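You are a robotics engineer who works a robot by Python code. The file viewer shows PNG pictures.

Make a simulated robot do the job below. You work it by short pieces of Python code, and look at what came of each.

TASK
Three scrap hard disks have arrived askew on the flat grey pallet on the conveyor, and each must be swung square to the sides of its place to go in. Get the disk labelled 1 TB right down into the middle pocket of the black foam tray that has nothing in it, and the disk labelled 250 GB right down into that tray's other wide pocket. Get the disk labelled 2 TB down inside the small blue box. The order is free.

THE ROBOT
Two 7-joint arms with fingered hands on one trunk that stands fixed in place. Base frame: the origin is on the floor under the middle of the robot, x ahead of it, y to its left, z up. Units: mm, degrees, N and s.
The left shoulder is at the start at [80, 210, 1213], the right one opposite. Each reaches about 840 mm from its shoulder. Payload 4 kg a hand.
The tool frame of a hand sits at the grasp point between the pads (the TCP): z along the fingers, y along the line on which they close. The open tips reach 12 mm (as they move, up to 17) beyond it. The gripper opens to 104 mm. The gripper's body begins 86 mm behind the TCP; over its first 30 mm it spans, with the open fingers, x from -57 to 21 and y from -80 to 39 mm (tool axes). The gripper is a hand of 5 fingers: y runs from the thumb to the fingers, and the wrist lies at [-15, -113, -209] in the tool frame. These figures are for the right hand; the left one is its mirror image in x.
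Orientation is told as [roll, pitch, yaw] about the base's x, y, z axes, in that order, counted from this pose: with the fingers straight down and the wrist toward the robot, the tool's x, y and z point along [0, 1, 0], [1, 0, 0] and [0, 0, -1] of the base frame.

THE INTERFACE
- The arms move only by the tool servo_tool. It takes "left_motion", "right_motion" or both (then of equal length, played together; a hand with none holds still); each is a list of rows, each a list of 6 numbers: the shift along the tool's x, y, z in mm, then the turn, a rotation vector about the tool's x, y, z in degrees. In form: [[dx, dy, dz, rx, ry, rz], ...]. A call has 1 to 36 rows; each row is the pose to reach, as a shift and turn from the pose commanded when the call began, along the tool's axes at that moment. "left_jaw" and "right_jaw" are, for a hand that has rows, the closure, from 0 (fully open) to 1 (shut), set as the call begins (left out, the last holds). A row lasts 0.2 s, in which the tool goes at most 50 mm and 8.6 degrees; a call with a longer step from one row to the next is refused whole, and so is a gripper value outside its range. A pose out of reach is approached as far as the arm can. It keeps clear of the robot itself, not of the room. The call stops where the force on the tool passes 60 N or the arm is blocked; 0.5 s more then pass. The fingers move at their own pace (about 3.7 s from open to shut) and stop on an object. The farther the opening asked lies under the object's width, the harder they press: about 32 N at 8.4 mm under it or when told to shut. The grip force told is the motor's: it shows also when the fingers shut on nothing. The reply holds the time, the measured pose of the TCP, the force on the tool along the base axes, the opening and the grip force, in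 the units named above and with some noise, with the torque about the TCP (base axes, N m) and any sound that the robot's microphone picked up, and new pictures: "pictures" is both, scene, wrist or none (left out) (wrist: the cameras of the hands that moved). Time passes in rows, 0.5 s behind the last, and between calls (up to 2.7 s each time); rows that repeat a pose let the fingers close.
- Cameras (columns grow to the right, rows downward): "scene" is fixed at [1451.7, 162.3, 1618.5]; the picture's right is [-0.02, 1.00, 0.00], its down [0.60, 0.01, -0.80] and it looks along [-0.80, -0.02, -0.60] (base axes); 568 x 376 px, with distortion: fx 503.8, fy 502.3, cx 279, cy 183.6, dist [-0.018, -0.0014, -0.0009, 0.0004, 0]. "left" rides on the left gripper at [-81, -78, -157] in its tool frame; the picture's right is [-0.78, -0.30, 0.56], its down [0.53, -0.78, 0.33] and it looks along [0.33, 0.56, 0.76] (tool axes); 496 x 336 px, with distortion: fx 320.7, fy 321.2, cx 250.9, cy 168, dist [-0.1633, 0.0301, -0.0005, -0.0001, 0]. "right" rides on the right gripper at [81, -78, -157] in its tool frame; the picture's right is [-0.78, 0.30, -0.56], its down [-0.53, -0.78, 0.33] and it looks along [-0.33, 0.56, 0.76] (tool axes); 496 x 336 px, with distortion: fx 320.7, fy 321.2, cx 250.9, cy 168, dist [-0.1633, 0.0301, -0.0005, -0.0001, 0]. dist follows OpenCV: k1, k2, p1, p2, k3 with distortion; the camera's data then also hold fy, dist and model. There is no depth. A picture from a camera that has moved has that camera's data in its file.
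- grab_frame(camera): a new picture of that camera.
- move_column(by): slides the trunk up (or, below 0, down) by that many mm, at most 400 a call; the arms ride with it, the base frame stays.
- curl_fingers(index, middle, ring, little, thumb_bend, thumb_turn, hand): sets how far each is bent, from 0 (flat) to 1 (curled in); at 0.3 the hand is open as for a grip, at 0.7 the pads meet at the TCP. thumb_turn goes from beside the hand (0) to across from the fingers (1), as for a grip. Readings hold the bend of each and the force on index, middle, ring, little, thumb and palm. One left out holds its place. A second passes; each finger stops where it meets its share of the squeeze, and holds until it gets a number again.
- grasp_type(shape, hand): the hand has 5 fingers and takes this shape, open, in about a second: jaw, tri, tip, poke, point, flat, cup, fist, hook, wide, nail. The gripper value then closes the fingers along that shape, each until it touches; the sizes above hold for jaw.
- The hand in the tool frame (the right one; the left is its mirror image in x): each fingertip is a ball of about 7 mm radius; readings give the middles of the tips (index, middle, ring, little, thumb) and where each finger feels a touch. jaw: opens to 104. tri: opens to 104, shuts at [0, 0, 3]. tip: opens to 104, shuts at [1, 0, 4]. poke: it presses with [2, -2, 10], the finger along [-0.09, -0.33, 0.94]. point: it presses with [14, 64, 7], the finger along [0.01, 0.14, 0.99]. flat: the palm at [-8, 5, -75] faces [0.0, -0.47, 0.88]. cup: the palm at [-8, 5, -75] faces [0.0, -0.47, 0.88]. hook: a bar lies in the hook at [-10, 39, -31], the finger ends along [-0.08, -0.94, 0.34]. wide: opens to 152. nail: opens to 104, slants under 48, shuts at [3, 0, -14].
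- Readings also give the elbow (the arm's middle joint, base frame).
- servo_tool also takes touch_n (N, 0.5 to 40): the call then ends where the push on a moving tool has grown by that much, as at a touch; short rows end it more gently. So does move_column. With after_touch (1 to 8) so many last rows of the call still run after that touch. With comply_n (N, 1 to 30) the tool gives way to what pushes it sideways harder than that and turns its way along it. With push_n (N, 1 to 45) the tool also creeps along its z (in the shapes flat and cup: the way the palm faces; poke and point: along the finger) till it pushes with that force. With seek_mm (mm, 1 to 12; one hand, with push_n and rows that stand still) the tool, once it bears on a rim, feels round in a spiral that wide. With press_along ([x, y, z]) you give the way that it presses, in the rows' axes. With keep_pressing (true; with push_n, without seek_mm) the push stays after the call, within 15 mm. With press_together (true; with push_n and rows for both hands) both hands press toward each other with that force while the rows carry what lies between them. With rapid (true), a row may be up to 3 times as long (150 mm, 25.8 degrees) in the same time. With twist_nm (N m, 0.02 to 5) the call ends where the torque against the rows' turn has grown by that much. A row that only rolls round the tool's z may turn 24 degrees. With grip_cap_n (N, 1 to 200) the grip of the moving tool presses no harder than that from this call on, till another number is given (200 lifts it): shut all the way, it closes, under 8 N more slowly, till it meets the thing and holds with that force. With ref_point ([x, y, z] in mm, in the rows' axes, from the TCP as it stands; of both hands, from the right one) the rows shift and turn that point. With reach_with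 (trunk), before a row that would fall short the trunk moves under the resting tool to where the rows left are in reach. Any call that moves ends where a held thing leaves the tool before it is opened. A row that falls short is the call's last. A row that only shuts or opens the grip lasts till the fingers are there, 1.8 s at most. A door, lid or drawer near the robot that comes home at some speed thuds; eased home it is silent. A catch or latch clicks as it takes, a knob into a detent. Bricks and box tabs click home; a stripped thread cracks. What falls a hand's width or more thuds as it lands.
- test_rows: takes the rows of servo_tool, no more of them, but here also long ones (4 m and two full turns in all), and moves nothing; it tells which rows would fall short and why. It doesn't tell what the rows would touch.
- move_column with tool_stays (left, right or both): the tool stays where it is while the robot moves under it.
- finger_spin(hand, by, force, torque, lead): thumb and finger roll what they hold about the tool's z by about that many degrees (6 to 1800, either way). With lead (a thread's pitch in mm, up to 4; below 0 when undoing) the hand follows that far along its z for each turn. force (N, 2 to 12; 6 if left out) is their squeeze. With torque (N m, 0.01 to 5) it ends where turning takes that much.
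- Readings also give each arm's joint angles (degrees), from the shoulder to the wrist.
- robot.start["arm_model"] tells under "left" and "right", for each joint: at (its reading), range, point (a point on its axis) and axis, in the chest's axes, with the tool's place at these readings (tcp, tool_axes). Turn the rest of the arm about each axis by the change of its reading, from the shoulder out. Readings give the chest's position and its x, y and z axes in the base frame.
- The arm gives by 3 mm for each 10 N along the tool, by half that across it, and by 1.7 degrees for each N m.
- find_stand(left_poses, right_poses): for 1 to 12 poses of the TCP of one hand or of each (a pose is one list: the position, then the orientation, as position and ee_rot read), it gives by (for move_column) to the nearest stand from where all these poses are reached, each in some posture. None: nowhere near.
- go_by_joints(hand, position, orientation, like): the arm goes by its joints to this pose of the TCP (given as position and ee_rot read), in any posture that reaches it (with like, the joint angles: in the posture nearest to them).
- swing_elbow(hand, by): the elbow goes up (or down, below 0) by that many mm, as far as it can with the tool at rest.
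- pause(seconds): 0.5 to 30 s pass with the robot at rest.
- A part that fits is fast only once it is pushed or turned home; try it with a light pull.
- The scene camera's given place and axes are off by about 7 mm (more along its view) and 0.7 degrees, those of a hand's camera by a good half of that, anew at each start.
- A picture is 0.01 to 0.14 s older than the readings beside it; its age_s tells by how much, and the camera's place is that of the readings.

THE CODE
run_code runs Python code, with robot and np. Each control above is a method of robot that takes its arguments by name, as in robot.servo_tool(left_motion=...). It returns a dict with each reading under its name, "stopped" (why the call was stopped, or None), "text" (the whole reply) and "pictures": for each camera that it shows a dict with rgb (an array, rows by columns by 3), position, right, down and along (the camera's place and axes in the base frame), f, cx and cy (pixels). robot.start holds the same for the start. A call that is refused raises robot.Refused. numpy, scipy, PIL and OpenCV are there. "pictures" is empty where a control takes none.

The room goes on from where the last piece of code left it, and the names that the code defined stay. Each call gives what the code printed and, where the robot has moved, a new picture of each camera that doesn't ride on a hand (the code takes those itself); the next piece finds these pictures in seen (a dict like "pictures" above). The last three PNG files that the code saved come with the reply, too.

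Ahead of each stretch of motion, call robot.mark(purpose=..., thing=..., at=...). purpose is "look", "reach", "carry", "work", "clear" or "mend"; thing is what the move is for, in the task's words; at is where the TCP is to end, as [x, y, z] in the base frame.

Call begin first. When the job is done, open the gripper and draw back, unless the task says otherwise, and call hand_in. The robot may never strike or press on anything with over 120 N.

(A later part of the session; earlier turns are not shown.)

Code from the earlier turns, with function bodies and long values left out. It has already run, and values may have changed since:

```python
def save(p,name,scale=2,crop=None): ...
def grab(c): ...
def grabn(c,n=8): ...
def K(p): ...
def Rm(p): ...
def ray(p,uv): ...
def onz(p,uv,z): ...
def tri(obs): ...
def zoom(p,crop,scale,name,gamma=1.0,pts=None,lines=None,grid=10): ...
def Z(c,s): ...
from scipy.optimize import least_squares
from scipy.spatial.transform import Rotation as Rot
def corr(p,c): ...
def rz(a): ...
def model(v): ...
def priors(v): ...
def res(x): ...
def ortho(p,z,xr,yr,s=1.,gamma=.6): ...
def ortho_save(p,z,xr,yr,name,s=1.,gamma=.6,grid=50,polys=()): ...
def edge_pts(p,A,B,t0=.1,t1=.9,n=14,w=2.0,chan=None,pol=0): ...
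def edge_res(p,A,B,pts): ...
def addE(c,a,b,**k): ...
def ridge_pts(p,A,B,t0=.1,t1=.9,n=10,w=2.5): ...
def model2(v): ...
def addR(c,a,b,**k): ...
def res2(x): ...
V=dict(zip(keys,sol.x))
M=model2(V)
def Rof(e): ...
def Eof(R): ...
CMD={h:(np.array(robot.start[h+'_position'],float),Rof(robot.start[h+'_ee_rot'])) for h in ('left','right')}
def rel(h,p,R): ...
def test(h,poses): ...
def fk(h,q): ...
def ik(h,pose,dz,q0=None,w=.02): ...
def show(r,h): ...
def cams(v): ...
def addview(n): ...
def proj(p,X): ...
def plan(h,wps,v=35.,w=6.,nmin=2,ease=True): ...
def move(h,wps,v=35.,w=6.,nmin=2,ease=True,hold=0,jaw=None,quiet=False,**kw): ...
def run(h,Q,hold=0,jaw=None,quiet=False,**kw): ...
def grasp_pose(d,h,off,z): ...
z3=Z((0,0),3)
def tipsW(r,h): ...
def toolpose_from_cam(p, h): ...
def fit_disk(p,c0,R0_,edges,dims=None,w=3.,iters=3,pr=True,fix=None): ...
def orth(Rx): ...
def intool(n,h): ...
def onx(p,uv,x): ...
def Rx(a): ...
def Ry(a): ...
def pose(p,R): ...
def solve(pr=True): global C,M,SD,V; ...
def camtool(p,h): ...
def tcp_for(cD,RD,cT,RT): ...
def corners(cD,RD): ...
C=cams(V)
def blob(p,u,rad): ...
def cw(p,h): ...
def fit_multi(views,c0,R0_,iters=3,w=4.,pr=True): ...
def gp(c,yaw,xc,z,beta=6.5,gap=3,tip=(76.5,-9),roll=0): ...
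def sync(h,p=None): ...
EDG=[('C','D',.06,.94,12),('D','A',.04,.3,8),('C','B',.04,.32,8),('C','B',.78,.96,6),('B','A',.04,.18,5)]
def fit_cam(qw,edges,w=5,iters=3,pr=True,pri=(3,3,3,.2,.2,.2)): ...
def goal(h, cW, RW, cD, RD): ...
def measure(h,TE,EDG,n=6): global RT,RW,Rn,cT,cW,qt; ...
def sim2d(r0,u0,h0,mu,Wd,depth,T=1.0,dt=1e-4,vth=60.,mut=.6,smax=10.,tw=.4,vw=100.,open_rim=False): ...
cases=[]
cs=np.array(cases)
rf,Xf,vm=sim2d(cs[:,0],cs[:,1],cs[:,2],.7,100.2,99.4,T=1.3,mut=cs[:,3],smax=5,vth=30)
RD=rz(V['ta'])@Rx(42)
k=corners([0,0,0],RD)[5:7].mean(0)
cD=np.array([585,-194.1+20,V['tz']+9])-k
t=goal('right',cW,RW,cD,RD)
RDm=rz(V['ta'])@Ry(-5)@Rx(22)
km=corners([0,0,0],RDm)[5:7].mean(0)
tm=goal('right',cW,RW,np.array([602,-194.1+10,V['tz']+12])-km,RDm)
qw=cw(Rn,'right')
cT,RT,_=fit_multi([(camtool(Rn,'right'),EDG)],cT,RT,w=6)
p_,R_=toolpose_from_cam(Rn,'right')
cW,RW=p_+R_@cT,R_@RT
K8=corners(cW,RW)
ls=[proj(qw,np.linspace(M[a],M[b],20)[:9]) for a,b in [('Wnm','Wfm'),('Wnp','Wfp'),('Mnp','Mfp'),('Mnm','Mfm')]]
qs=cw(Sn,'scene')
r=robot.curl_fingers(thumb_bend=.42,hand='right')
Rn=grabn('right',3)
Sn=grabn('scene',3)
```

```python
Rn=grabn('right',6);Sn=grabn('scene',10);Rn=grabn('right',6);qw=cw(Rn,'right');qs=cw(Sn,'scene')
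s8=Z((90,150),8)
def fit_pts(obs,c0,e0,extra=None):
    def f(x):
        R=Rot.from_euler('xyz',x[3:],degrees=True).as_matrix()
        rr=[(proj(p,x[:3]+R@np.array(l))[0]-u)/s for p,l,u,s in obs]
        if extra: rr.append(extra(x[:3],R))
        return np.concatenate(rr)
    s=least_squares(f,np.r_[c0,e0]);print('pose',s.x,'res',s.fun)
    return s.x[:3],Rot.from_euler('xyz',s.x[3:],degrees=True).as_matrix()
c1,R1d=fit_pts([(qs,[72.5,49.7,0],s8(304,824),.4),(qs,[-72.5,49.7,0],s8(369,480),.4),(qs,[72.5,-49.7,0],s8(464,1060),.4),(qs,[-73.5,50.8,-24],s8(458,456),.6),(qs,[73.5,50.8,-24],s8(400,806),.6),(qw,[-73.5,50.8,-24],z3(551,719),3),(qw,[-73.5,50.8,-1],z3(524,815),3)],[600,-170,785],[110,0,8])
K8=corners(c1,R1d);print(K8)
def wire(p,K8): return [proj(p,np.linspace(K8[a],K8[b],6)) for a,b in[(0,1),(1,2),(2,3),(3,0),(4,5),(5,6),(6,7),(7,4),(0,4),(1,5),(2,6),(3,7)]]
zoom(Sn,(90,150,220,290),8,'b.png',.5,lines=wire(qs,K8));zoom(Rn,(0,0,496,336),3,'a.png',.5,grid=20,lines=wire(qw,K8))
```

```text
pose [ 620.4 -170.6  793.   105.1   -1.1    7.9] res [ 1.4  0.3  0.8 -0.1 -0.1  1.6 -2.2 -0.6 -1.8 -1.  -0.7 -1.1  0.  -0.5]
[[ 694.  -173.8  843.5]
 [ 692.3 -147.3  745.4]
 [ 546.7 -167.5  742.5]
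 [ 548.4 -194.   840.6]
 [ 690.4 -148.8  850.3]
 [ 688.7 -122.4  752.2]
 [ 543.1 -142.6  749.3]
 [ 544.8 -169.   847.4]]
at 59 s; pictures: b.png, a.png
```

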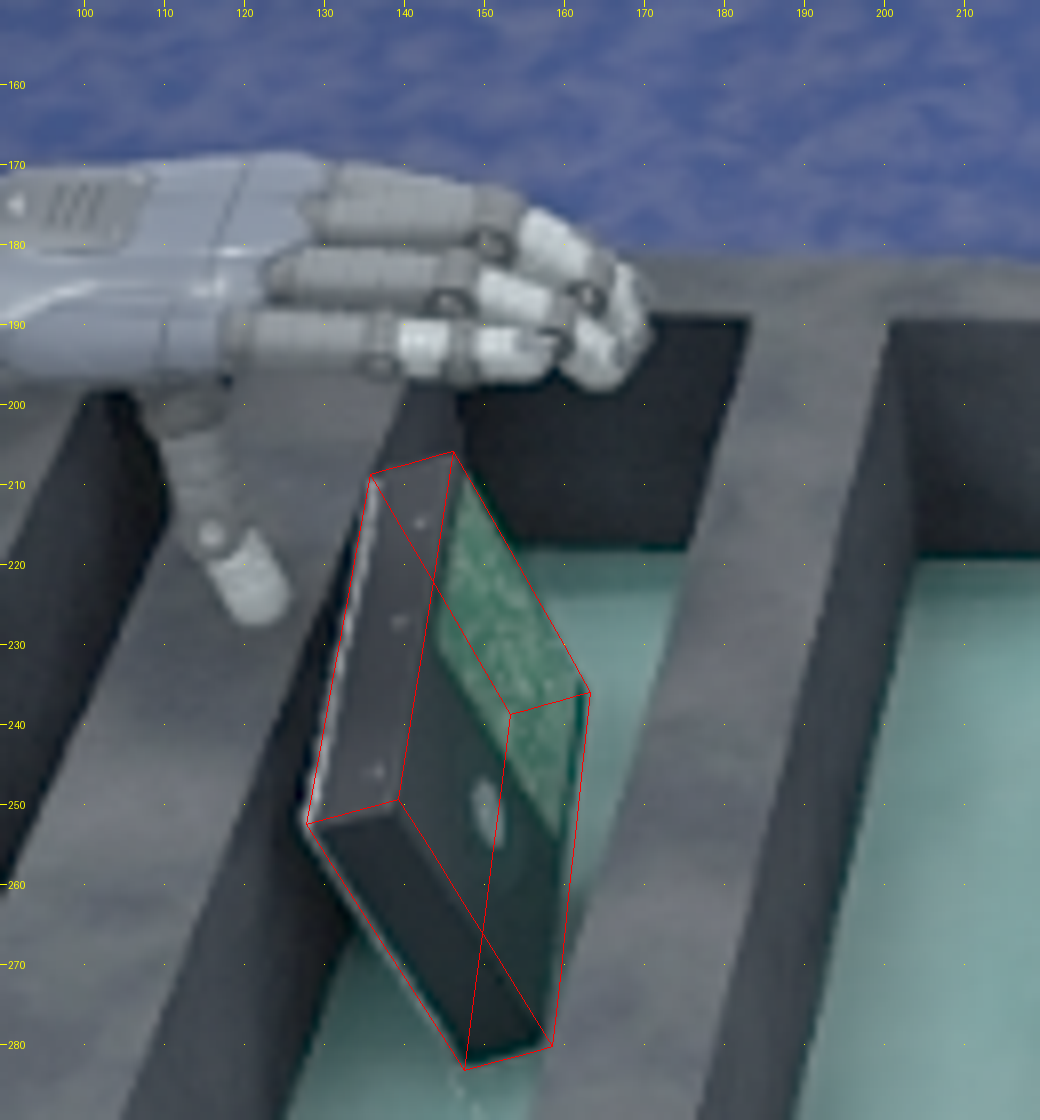

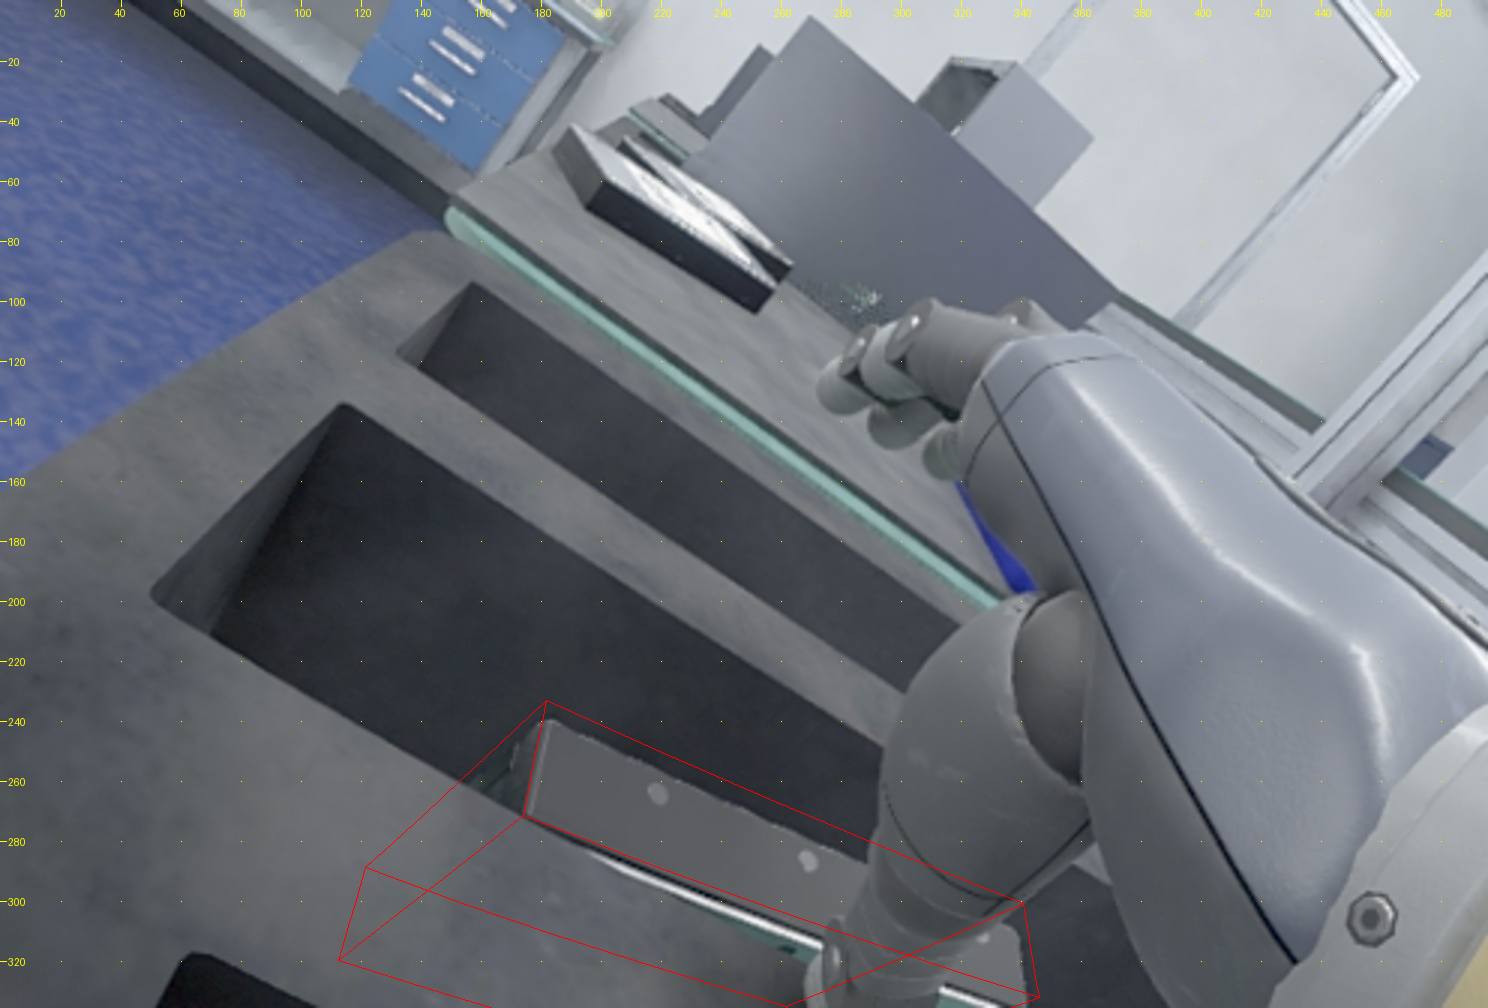

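```python
sync('right');CMD['right']=(np.array(t[:3]),Rof(t[3:]))
a=[622,-157.5,858,0,0,95]
seq=[[580,-163,893,1,-28,92],a,[622,-145,820,0,0,95],[615,-148,824,0,22,90],[610,-140,900,0,15,85]]
print(test('right',seq))
for s_ in seq: print(ik('right',s_,-140,r['right_joint angles']))
```

```text
sync [ 577.8 -162.2  875.6] [  0.6 -34.4  92.5]
every row is in reach
right fingertips at the last pose, as now bent (base frame): [[609.0, -67.0, 889.0], [626.0, -67.0, 889.0], [642.0, -67.0, 892.0], [659.0, -66.0, 914.0], [644.0, -192.0, 923.0]]
(array([  -1.2,   96.1,  123.4,   41.2,  -67.7, -113.6, -121.7]), np.float64(0.0011496338713827636), array([ 377.6, -188. , 1117.5]), array([ 605.5, -360.5, 1024.2]), np.float64(547.6212345928296))
(array([  -8.2,   94.8,  111.3,   30.3,  -77.4,  -99.6, -113.9]), np.float64(0.0030553883415618526), array([ 373.6, -150.1, 1106.8]), array([ 646.8, -269.2, 1067.2]), np.float64(568.7894601765531))
(array([  -9.3,   91. ,  112.2,   29.9,  -76.5,  -95.8, -114.9]), np.float64(0.003347646043979723), array([ 373.9, -144.6, 1087.4]), array([ 646.8, -256.7, 1029.2]), np.float64(569.3627466515208))
(array([ -23.4,   92. ,  100.2,   39.9,  -84.8,  -89.4, -106.6]), np.float64(0.004871911256977809), array([ 348.1,  -73.9, 1088.8]), array([ 629.9, -174.8, 1060.5]), np.float64(550.3063449718809))
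(array([ -23.1,  100.6,  100.5,   43.6,  -83.6,  -96. , -103.3]), np.float64(0.005285196397145745), array([ 343.9,  -77.7, 1133.3]), array([ 620.1, -196.5, 1131.5]), np.float64(542.31997903745))
at 59 s; pictures: scene
```

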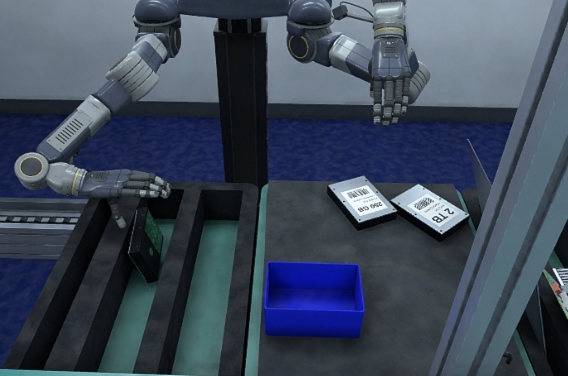

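```python
robot.mark(purpose='mend',thing='disk labelled 1 TB',at=[622,-145,820])
r=move('right',[[580,-163,902,1,-28,92]],v=15,w=4,quiet=True)
a=[622,-157.5,866,0,0,95]
r=move('right',[[610,-160,885,0,-8,94],a],v=6,w=2.5,jaw=.66)
Rn=grabn('right',6);qw=cw(Rn,'right');Sn=grabn('scene',6)
zoom(Sn,(90,150,220,290),8,'b.png',.5,pts=proj(qs,tipsW(r,'right')));zoom(Rn,(0,0,496,336),3,'a.png',.5,grid=20,lines=wire(qw,K8)+[proj(qw,np.linspace(M[a],M[b],20)[:9]) for a,b in [('Mnp','Mfp'),('Mnm','Mfm')]])
print(np.array(tipsW(r,'right')))
```

```text
stopped: None t 63.1
  position [620.9, -157.5, 867.6]
  ee_rot [-0.3, 0.0, 95.5]
  wrist_force [-0.4, 0.0, 0.5]
  wrist_torque [0.04, 0.0, 0.03]
  opening 51.3
  grip_force 0.1
  bend [0.5, 0.5, 0.5, 0.5, 0.5, 1.0]
  finger forces [0.0, 0.0, 0.0, 0.0, 0.0, 0.0]
  fingertips [[5.9, 33.7, 4.2], [-11.0, 33.6, 4.1], [-26.7, 34.1, 1.6], [-41.9, 35.9, -11.8], [-0.7, -34.0, 3.6]]
  joint angles [-9.1, 96.2, 109.7, 32.2, -76.6, -101.2, -115.0]
  elbow [372.6, -146.2, 1111.9]
  right joints allow a turn about the tool's z of [70.0, -10.0]
[[ 611.8 -124.5  863.4]
 [ 628.7 -123.   863.6]
 [ 644.2 -121.   866.1]
 [ 659.1 -117.8  879.6]
 [ 624.9 -191.3  864. ]]
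at 63 s; pictures: scene, b.png, a.png
```

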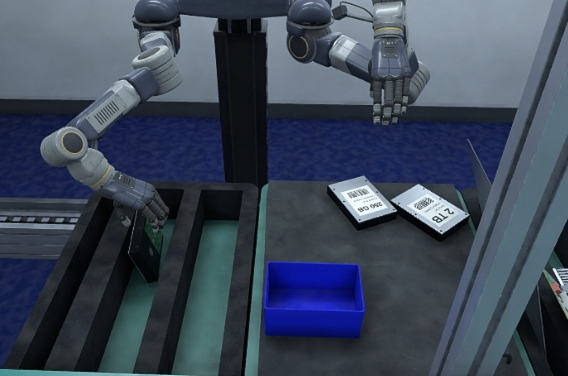

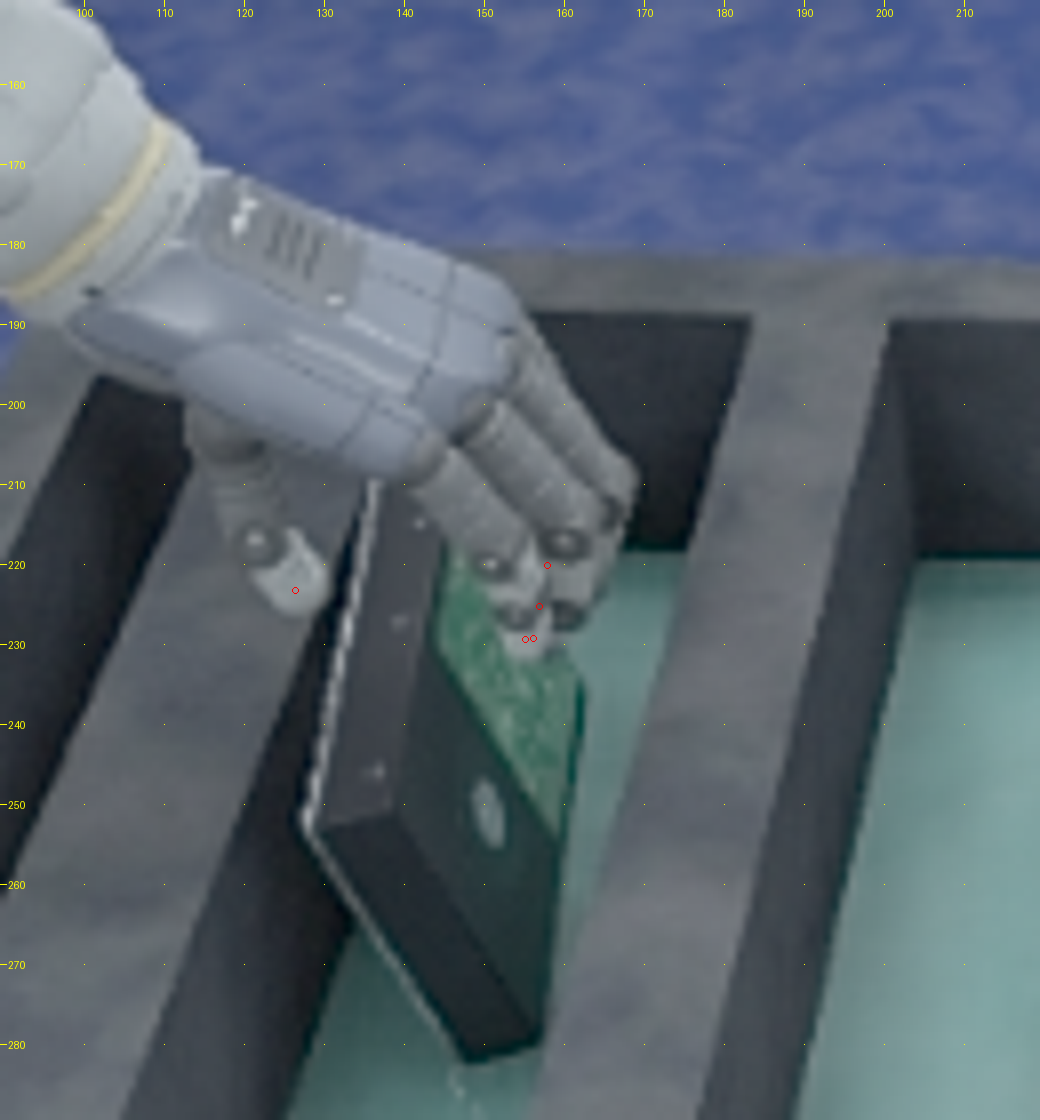

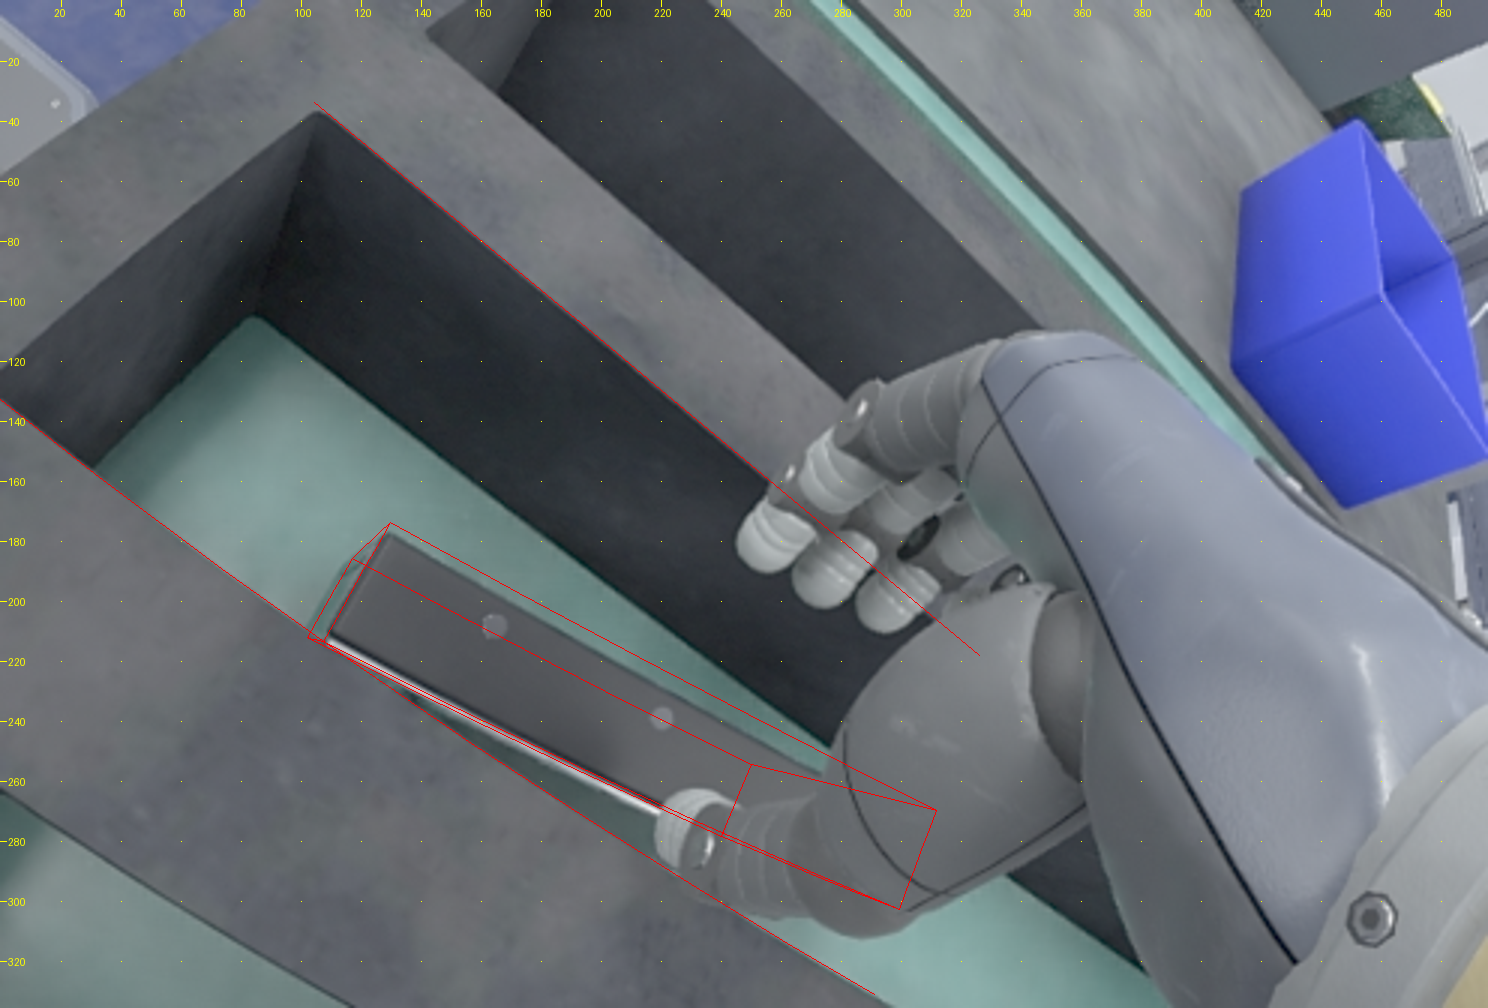

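```python
r=move('right',[[622,-156,853,0,0,95],[622,-151,847,0,0,95],[622,-144,840,0,0,95]],v=3,touch_n=6)
if not r['stopped']:
    r=move('right',[[620,-144,822,0,0,95]],v=4,touch_n=8,jaw=.76)
Rn=grabn('right',4);qw=cw(Rn,'right');Sn=grabn('scene',4)
zoom(Sn,(90,150,220,290),8,'b.png',.5);zoom(Rn,(0,0,496,336),3,'a.png',.5,grid=20)
```

```text
stopped: stopped in row 9 (right hand): the force on the tool changed by as much as was asked; the commanded pose now lies on the row's line, as far along as the tool got t 65.4
  position [620.5, -155.1, 851.9]
  ee_rot [-0.3, 0.0, 95.5]
  wrist_force [0.2, 0.2, -0.6]
  wrist_torque [0.02, 0.0, -0.04]
  opening 51.1
  grip_force 0.1
  bend [0.5, 0.5, 0.5, 0.5, 0.52, 1.0]
  finger forces [0.0, 0.0, 0.1, 0.0, 0.0, 0.0]
  fingertips [[5.9, 33.7, 4.2], [-11.0, 33.6, 4.1], [-26.7, 34.1, 1.6], [-41.9, 35.9, -11.8], [-0.1, -33.3, 3.3]]
  joint angles [-9.1, 95.1, 111.6, 32.1, -77.8, -99.4, -115.7]
  elbow [374.9, -144.7, 1108.0]
  right joints allow a turn about the tool's z of [210.0, -10.0]
  stopped in row 9 (right hand) the force on the tool changed by as much as was asked; the commanded pose now lies on the row's line, as far along as the tool got
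at 65 s; pictures: scene, b.png, a.png
```

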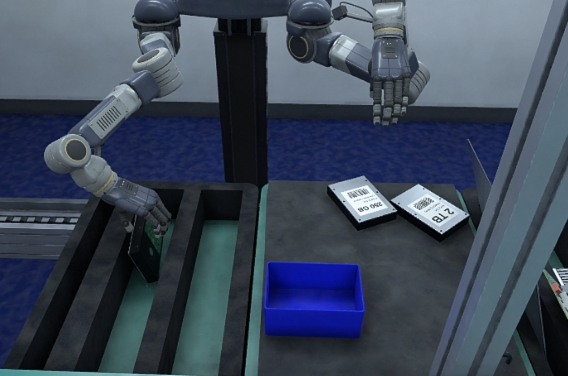

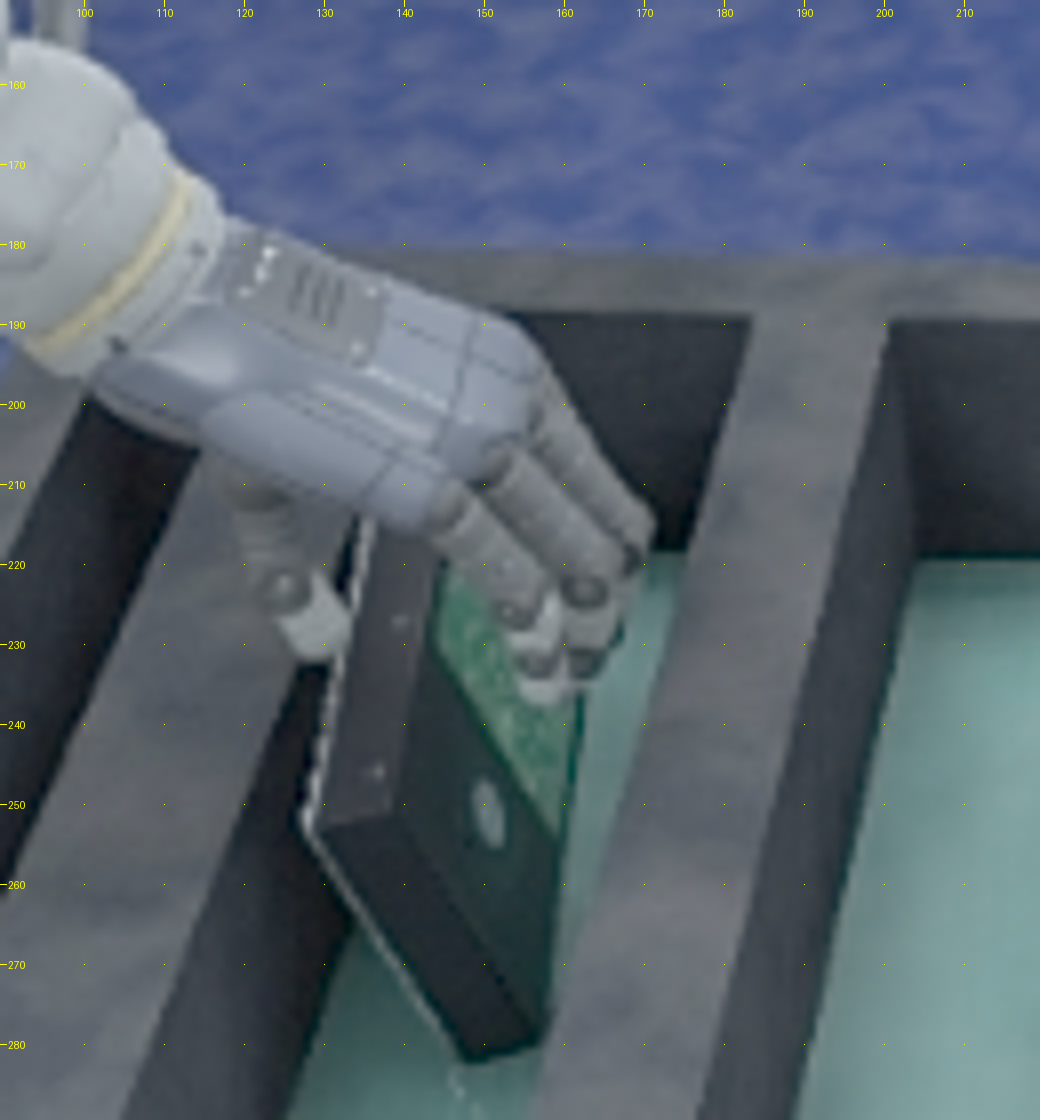

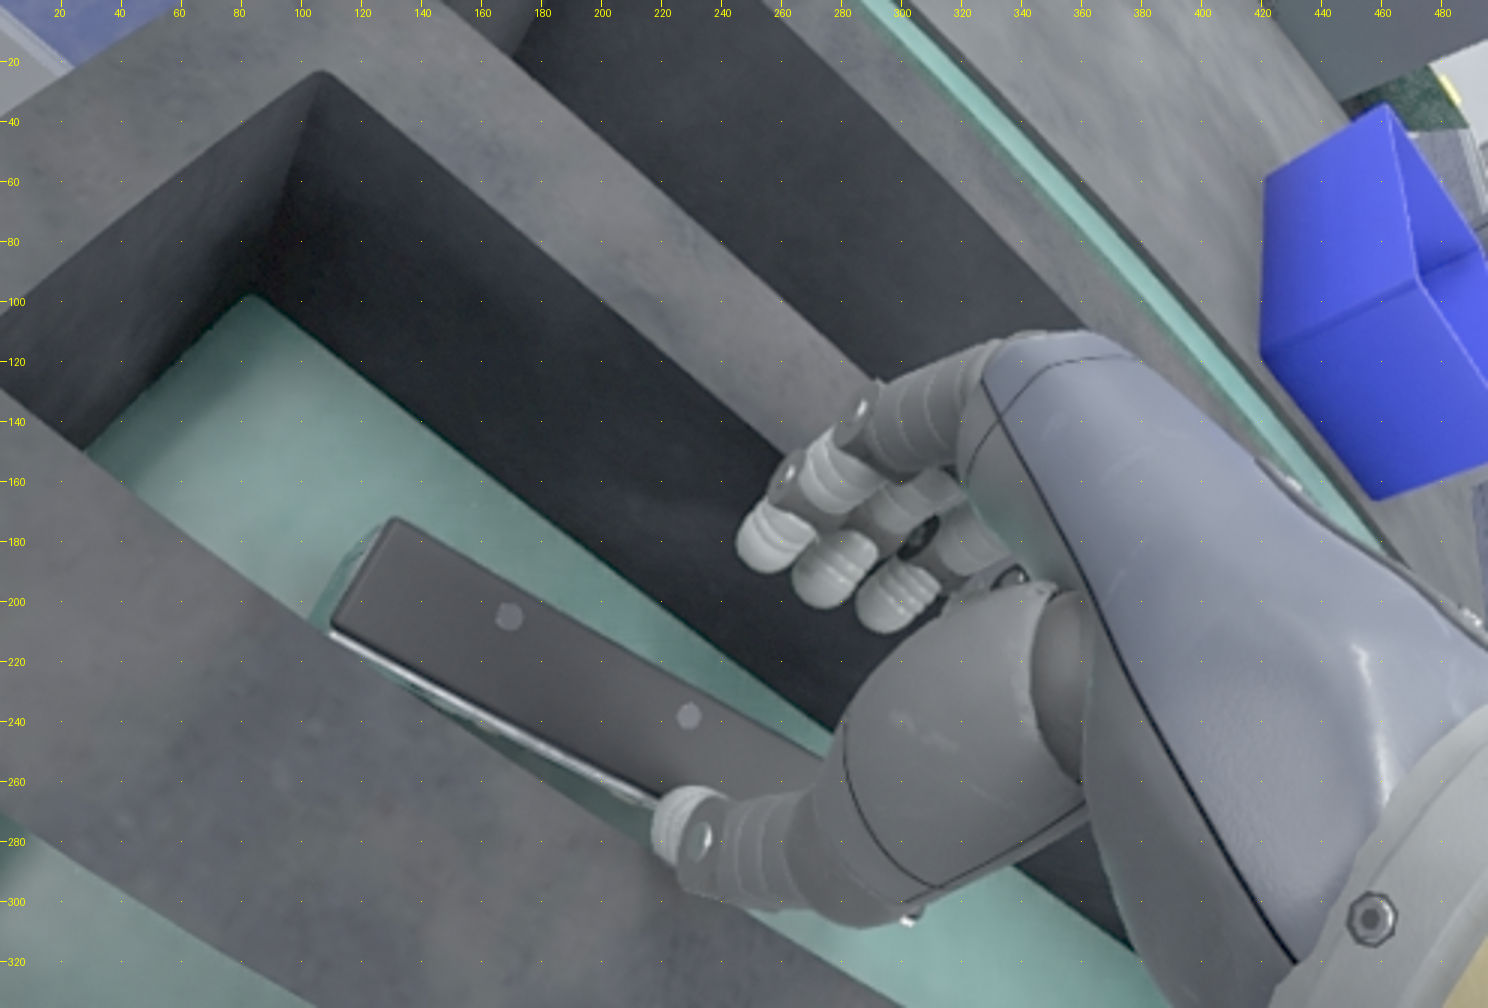

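```python
p0=CMD['right'][0]
r=move('right',[[p0[0],p0[1]+4,p0[2]-1,0,0,95],[p0[0],p0[1]+12,p0[2]-1,0,0,95]],v=2.5,touch_n=8)
Rn=grabn('right',4);qw=cw(Rn,'right');Sn=grabn('scene',4)
zoom(Sn,(90,150,220,290),8,'b.png',.5);zoom(Rn,(0,0,496,336),3,'a.png',.5,grid=20)
```

```text
stopped: None t 67.3
  position [620.0, -141.9, 852.9]
  ee_rot [-0.2, 0.0, 94.9]
  wrist_force [-0.6, 0.3, -0.2]
  wrist_torque [0.01, -0.03, 0.01]
  opening 51.5
  grip_force 0.1
  bend [0.5, 0.5, 0.5, 0.5, 0.5, 1.0]
  finger forces [0.0, 0.0, 0.0, 0.0, 0.1, 0.1]
  fingertips [[5.9, 33.7, 4.2], [-11.0, 33.6, 4.1], [-26.7, 34.1, 1.6], [-41.9, 35.9, -11.8], [0.0, -34.2, 2.5]]
  joint angles [-10.9, 95.2, 111.4, 33.4, -77.3, -98.6, -114.9]
  elbow [365.6, -136.1, 1105.1]
  right joints allow a turn about the tool's z of [210.0, -20.0]
at 68 s; pictures: scene, b.png, a.png
```

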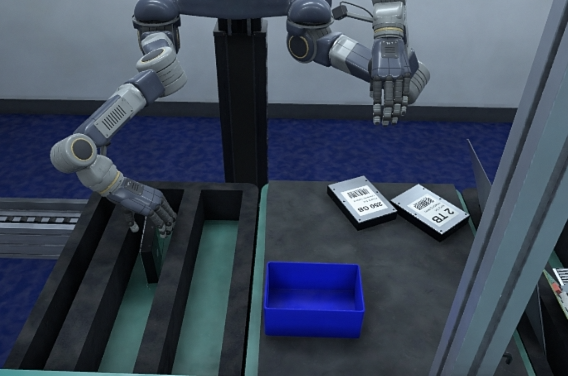

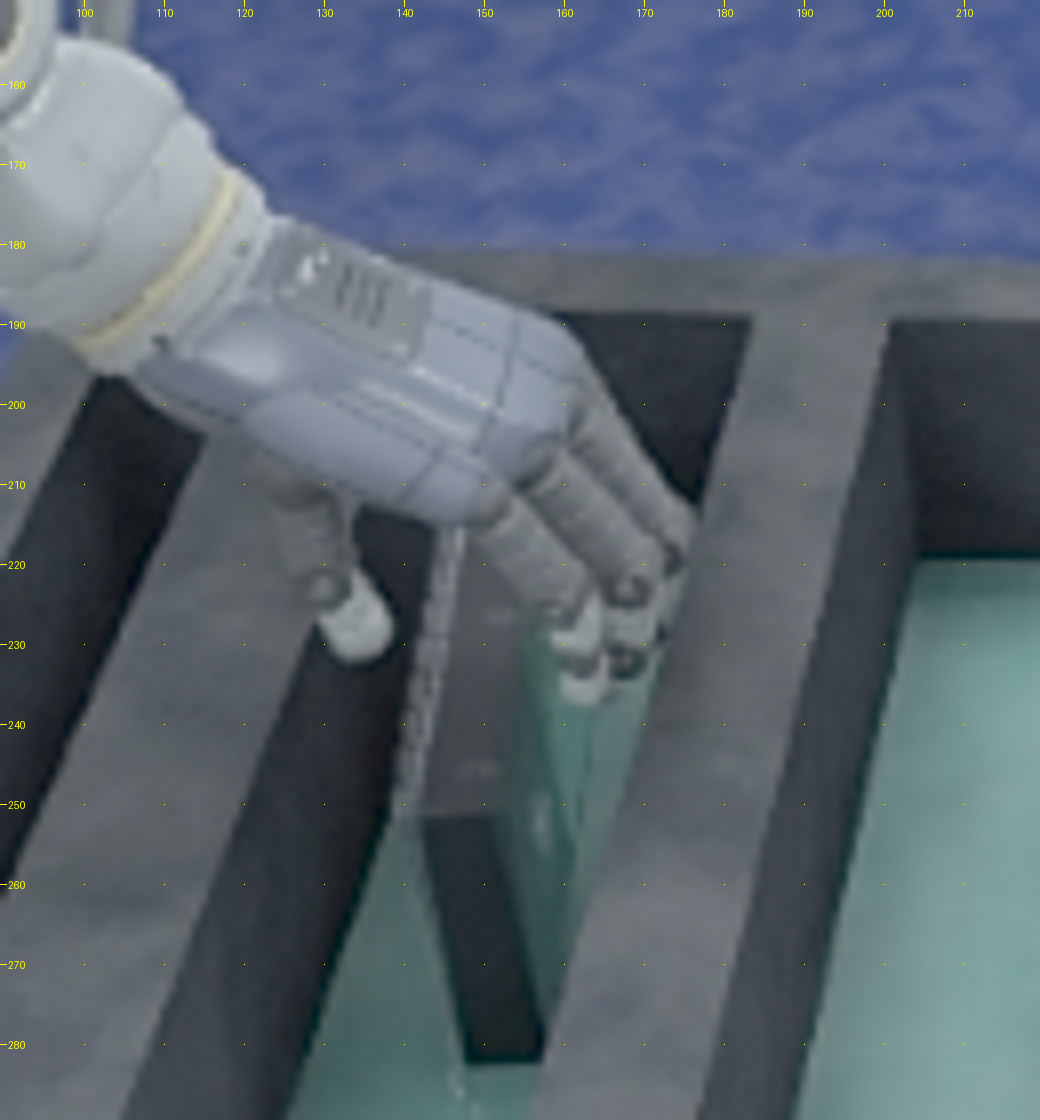

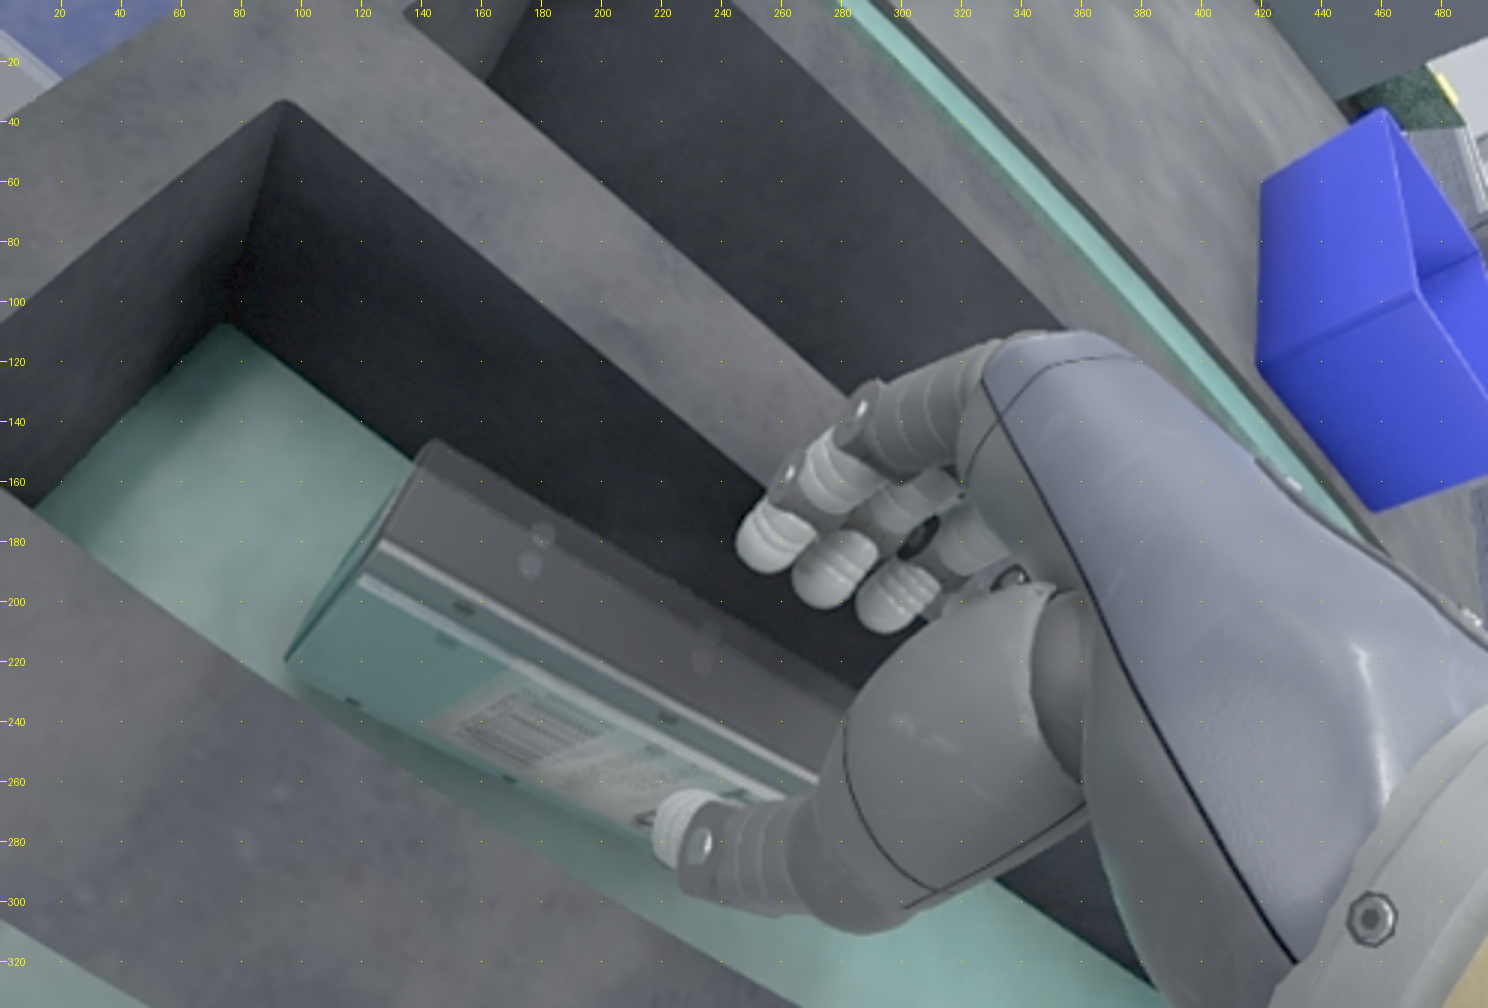

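```python
sync('right')
gq=[614,-145.5,823,0,0,97]
r=move('right',[gq],v=5,touch_n=8,jaw=.73)
if not r['stopped']:
    r=run('right',[gq],hold=2,jaw=1.)
Rn=grabn('right',4);Rn=grabn('right',4);qw=cw(Rn,'right');Sn=grabn('scene',4)
zoom(Rn,(0,0,496,336),3,'a.png',.5,grid=20)
```

```text
sync [ 621.5 -142.9  853. ] [-0.2  0.1 95.1]
stopped: None t 70.2
  position [613.4, -148.3, 823.6]
  ee_rot [-0.2, -0.6, 96.6]
  wrist_force [0.3, -4.0, 4.2]
  wrist_torque [0.25, -0.01, -0.05]
  opening 41.5
  grip_force 0.1
  bend [0.54, 0.55, 0.54, 0.54, 0.53, 1.0]
  finger forces [0.0, 5.5, 0.1, 0.1, 0.1, 0.1]
  fingertips [[6.2, 27.5, 4.1], [-11.8, 26.6, 3.3], [-26.9, 27.7, 0.5], [-41.4, 31.3, -12.3], [0.3, -29.0, 2.6]]
  joint angles [-10.6, 92.1, 111.3, 34.0, -76.0, -98.1, -118.5]
  elbow [373.1, -136.0, 1089.9]
  right_touch [None, [-12.1, 52.7, -17.6], None, None, None]
  right joints allow a turn about the tool's z of [210.0, -20.0]
stopped: None t 72.2
  position [613.6, -145.0, 821.4]
  ee_rot [0.1, -0.1, 96.9]
  wrist_force [0.1, -0.5, 0.2]
  wrist_torque [0.05, 0.0, 0.08]
  opening 17.1
  grip_force 32.3
  bend [0.63, 0.64, 0.66, 0.69, 0.61, 1.0]
  finger forces [17.5, 8.8, 1.6, 0.3, 27.7, 0.0]
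  fingertips [[2.8, 15.8, 4.3], [-11.0, 15.1, 3.8], [-26.8, 13.7, -1.2], [-41.9, 12.0, -13.6], [1.5, -18.0, 2.1]]
  joint angles [-11.0, 92.0, 111.1, 34.1, -76.2, -98.0, -118.5]
  elbow [370.6, -132.4, 1091.8]
  left_mean force [-0.01, 0.11, -0.2]
  right_mean force [0.32, -0.61, 0.96]
  right_touch [[2.7, 12.6, 4.0], [-10.2, 11.0, 3.9], [-26.2, 8.0, -0.9], None, [0.4, -14.7, 3.5]]
  right joints allow a turn about the tool's z of [210.0, -20.0]
at 72 s; pictures: scene, a.png
```

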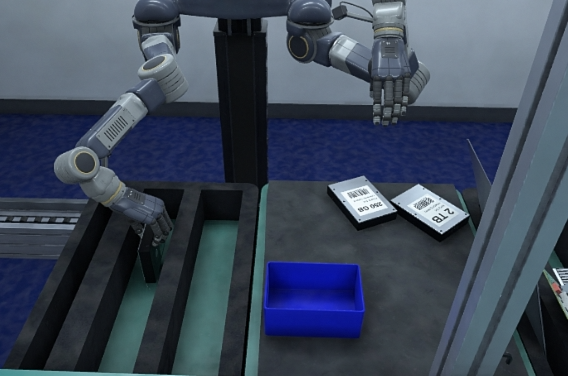

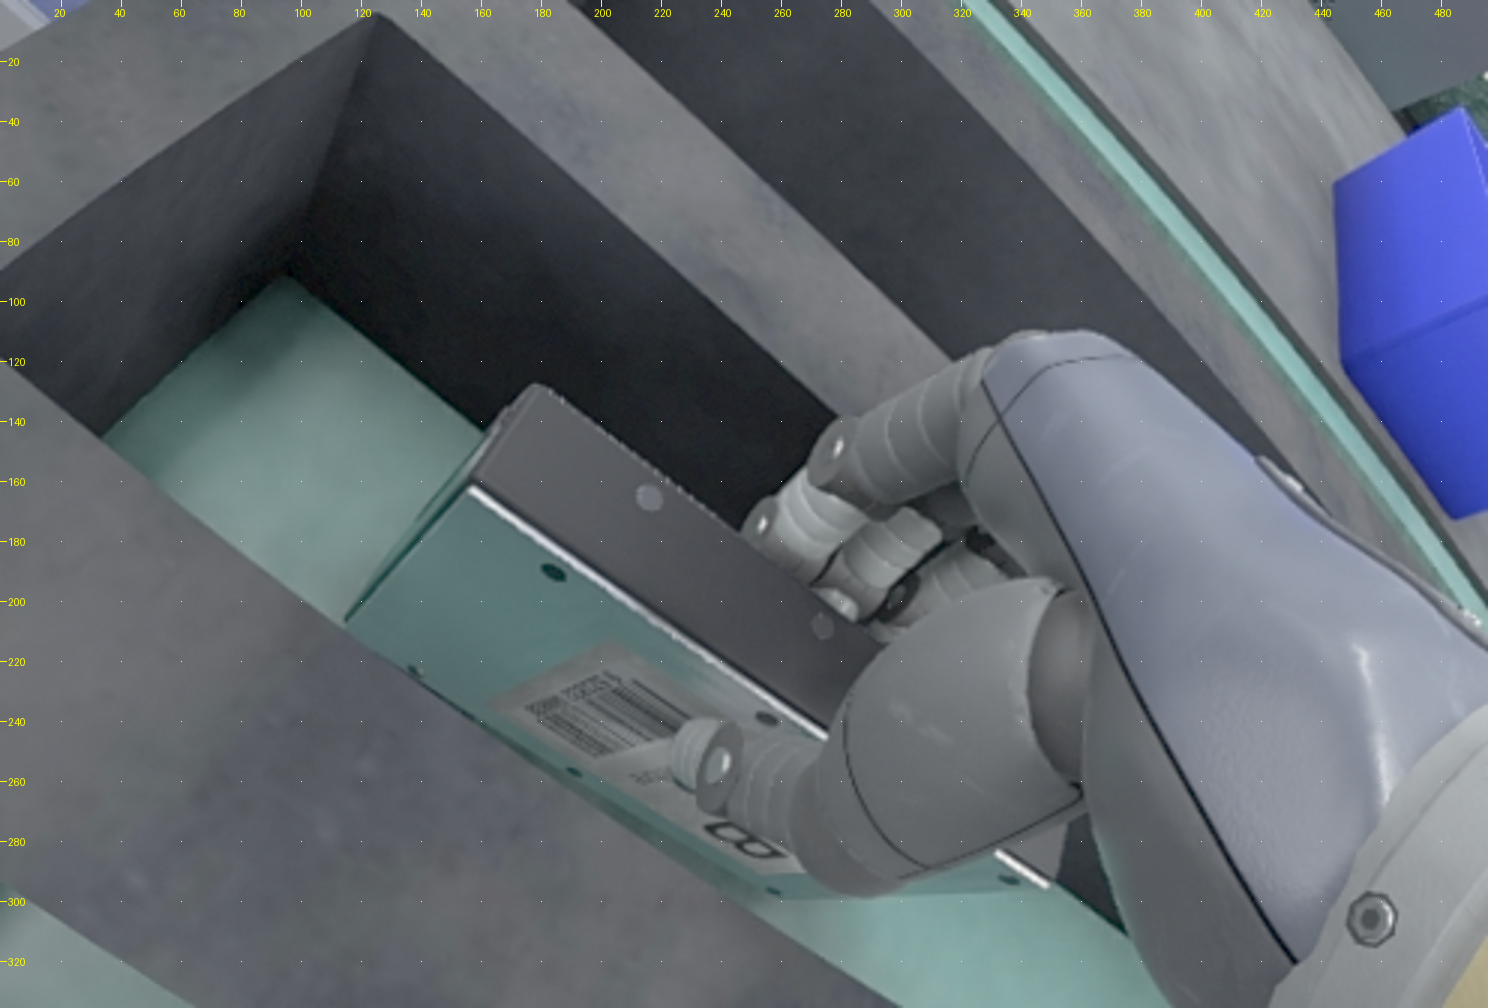

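```python
TE=[('Mnm','Mfm',.04,.2,10),('Mnp','Mfp',.01,.2,10),('Mnm','Mnp',.2,.92,10),('Mnp_f','Mfp_f',.02,.13,8),('Mnm_f','Mnp_f',.25,.92,8)]
qt=fit_cam(qw,TE)
c1,R1d=fit_pts([(qt,[-72.5,49.7,0],z3(468,491),.5),(qt,[-72.5,-49.7,0],z3(346,620),.5),(qt,[72.5,49.7,0],z3(1047,890),.5),(qt,[66.4,-44.4,0],z3(773,891),.5),(qt,[-3.3,44.4,0],z3(767,719),.5)],[620,-158,793],[90,0,2])
K8=corners(c1,R1d);print(K8)
RD=rz(V['ta'])@Rx(70);k=corners([0,0,0],RD)[5:7].mean(0);zf=K8[[1,2,5,6],2].mean()
t=goal('right',c1,R1d,np.array([617,-194.1+27,zf+.5])-k,RD)
RDm=rz(1)@Rx(81);km=corners([0,0,0],RDm)[5:7].mean(0)
tm=goal('right',c1,R1d,np.array([617,-194.1+48,zf+7])-km,RDm)
RDn=rz(0)@Rx(72);kn=corners([0,0,0],RDn)[5:7].mean(0)
tn=goal('right',c1,R1d,np.array([617,-194.1+28.5,zf+5])-kn,RDn)
print(tm,t)
robot.mark(purpose='mend',thing='disk labelled 1 TB',at=t[:3])
r=move('right',[[614,-145.5,828,0,0,96.5],tm,tn,t],v=3,w=2.5)
Rn=grabn('right',4);qw=cw(Rn,'right');Sn=grabn('scene',4)
zoom(Sn,(90,150,220,290),8,'b.png',.5);zoom(Rn,(0,0,496,336),3,'a.png',.5,grid=20)
```

```text
cam shift [ 0.4  1.5 -1.1] [0.01, -0.07, -0.06] sd [0.23, 0.14, 0.12, 0.04, 0.05, 0.05]
[('MnmMfm', 9, -0.18, 0.53), ('MnpMfp', 10, 0.0, 0.04), ('MnmMnp', 10, -0.01, 0.07), ('Mnp_fMfp_f', 8, 0.03, 0.14), ('Mnm_fMnp_f', 7, 0.03, 0.17)]
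pose [ 615.  -158.7  790.1   91.1    0.3    2.7] res [ 0.2 -1.1 -0.5  1.9 -1.1  1.7  1.  -2.   0.4 -0.4]
[[ 688.7 -156.2  840.6]
 [ 688.1 -154.3  739. ]
 [ 541.3 -161.1  739.7]
 [ 541.8 -163.1  841.3]
 [ 687.5 -130.1  841.1]
 [ 686.9 -128.2  739.5]
 [ 540.1 -135.1  740.2]
 [ 540.6 -137.   841.8]]
[616.4615510534164, -145.17361366296137, 830.8905479859408, 0.4970133714998705, 10.094379483665254, 95.39332414069379] [616.488656889421, -150.0926260459629, 822.6628637750747, 1.3944601968756714, 21.06048580964799, 94.59886382906292]
stopped: None t 75.5
  position [616.9, -148.0, 833.8]
  ee_rot [0.8, 18.5, 93.9]
  wrist_force [-0.4, -3.2, 21.7]
  wrist_torque [1.5, -0.18, -0.01]
  opening 14.6
  grip_force 32.3
  bend [0.63, 0.65, 0.66, 0.69, 0.61, 1.0]
  finger forces [18.0, 35.7, 2.2, 0.8, 29.5, 0.0]
  fingertips [[8.0, 15.4, 4.3], [-9.8, 14.3, 4.5], [-28.2, 13.3, -0.2], [-41.9, 12.0, -13.6], [1.3, -19.2, 2.9]]
  joint angles [-20.3, 92.8, 100.3, 36.8, -82.8, -93.0, -109.7]
  elbow [351.3, -87.2, 1091.8]
  right_touch [[9.0, 12.1, 3.1], [-10.9, 47.9, -24.5], [-27.4, 8.0, 0.6], [-40.4, 6.1, -12.8], [0.8, -15.1, 3.5]]
  right joints allow a turn about the tool's z of [190.0, -20.0]
at 75 s; pictures: scene, b.png, a.png
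```

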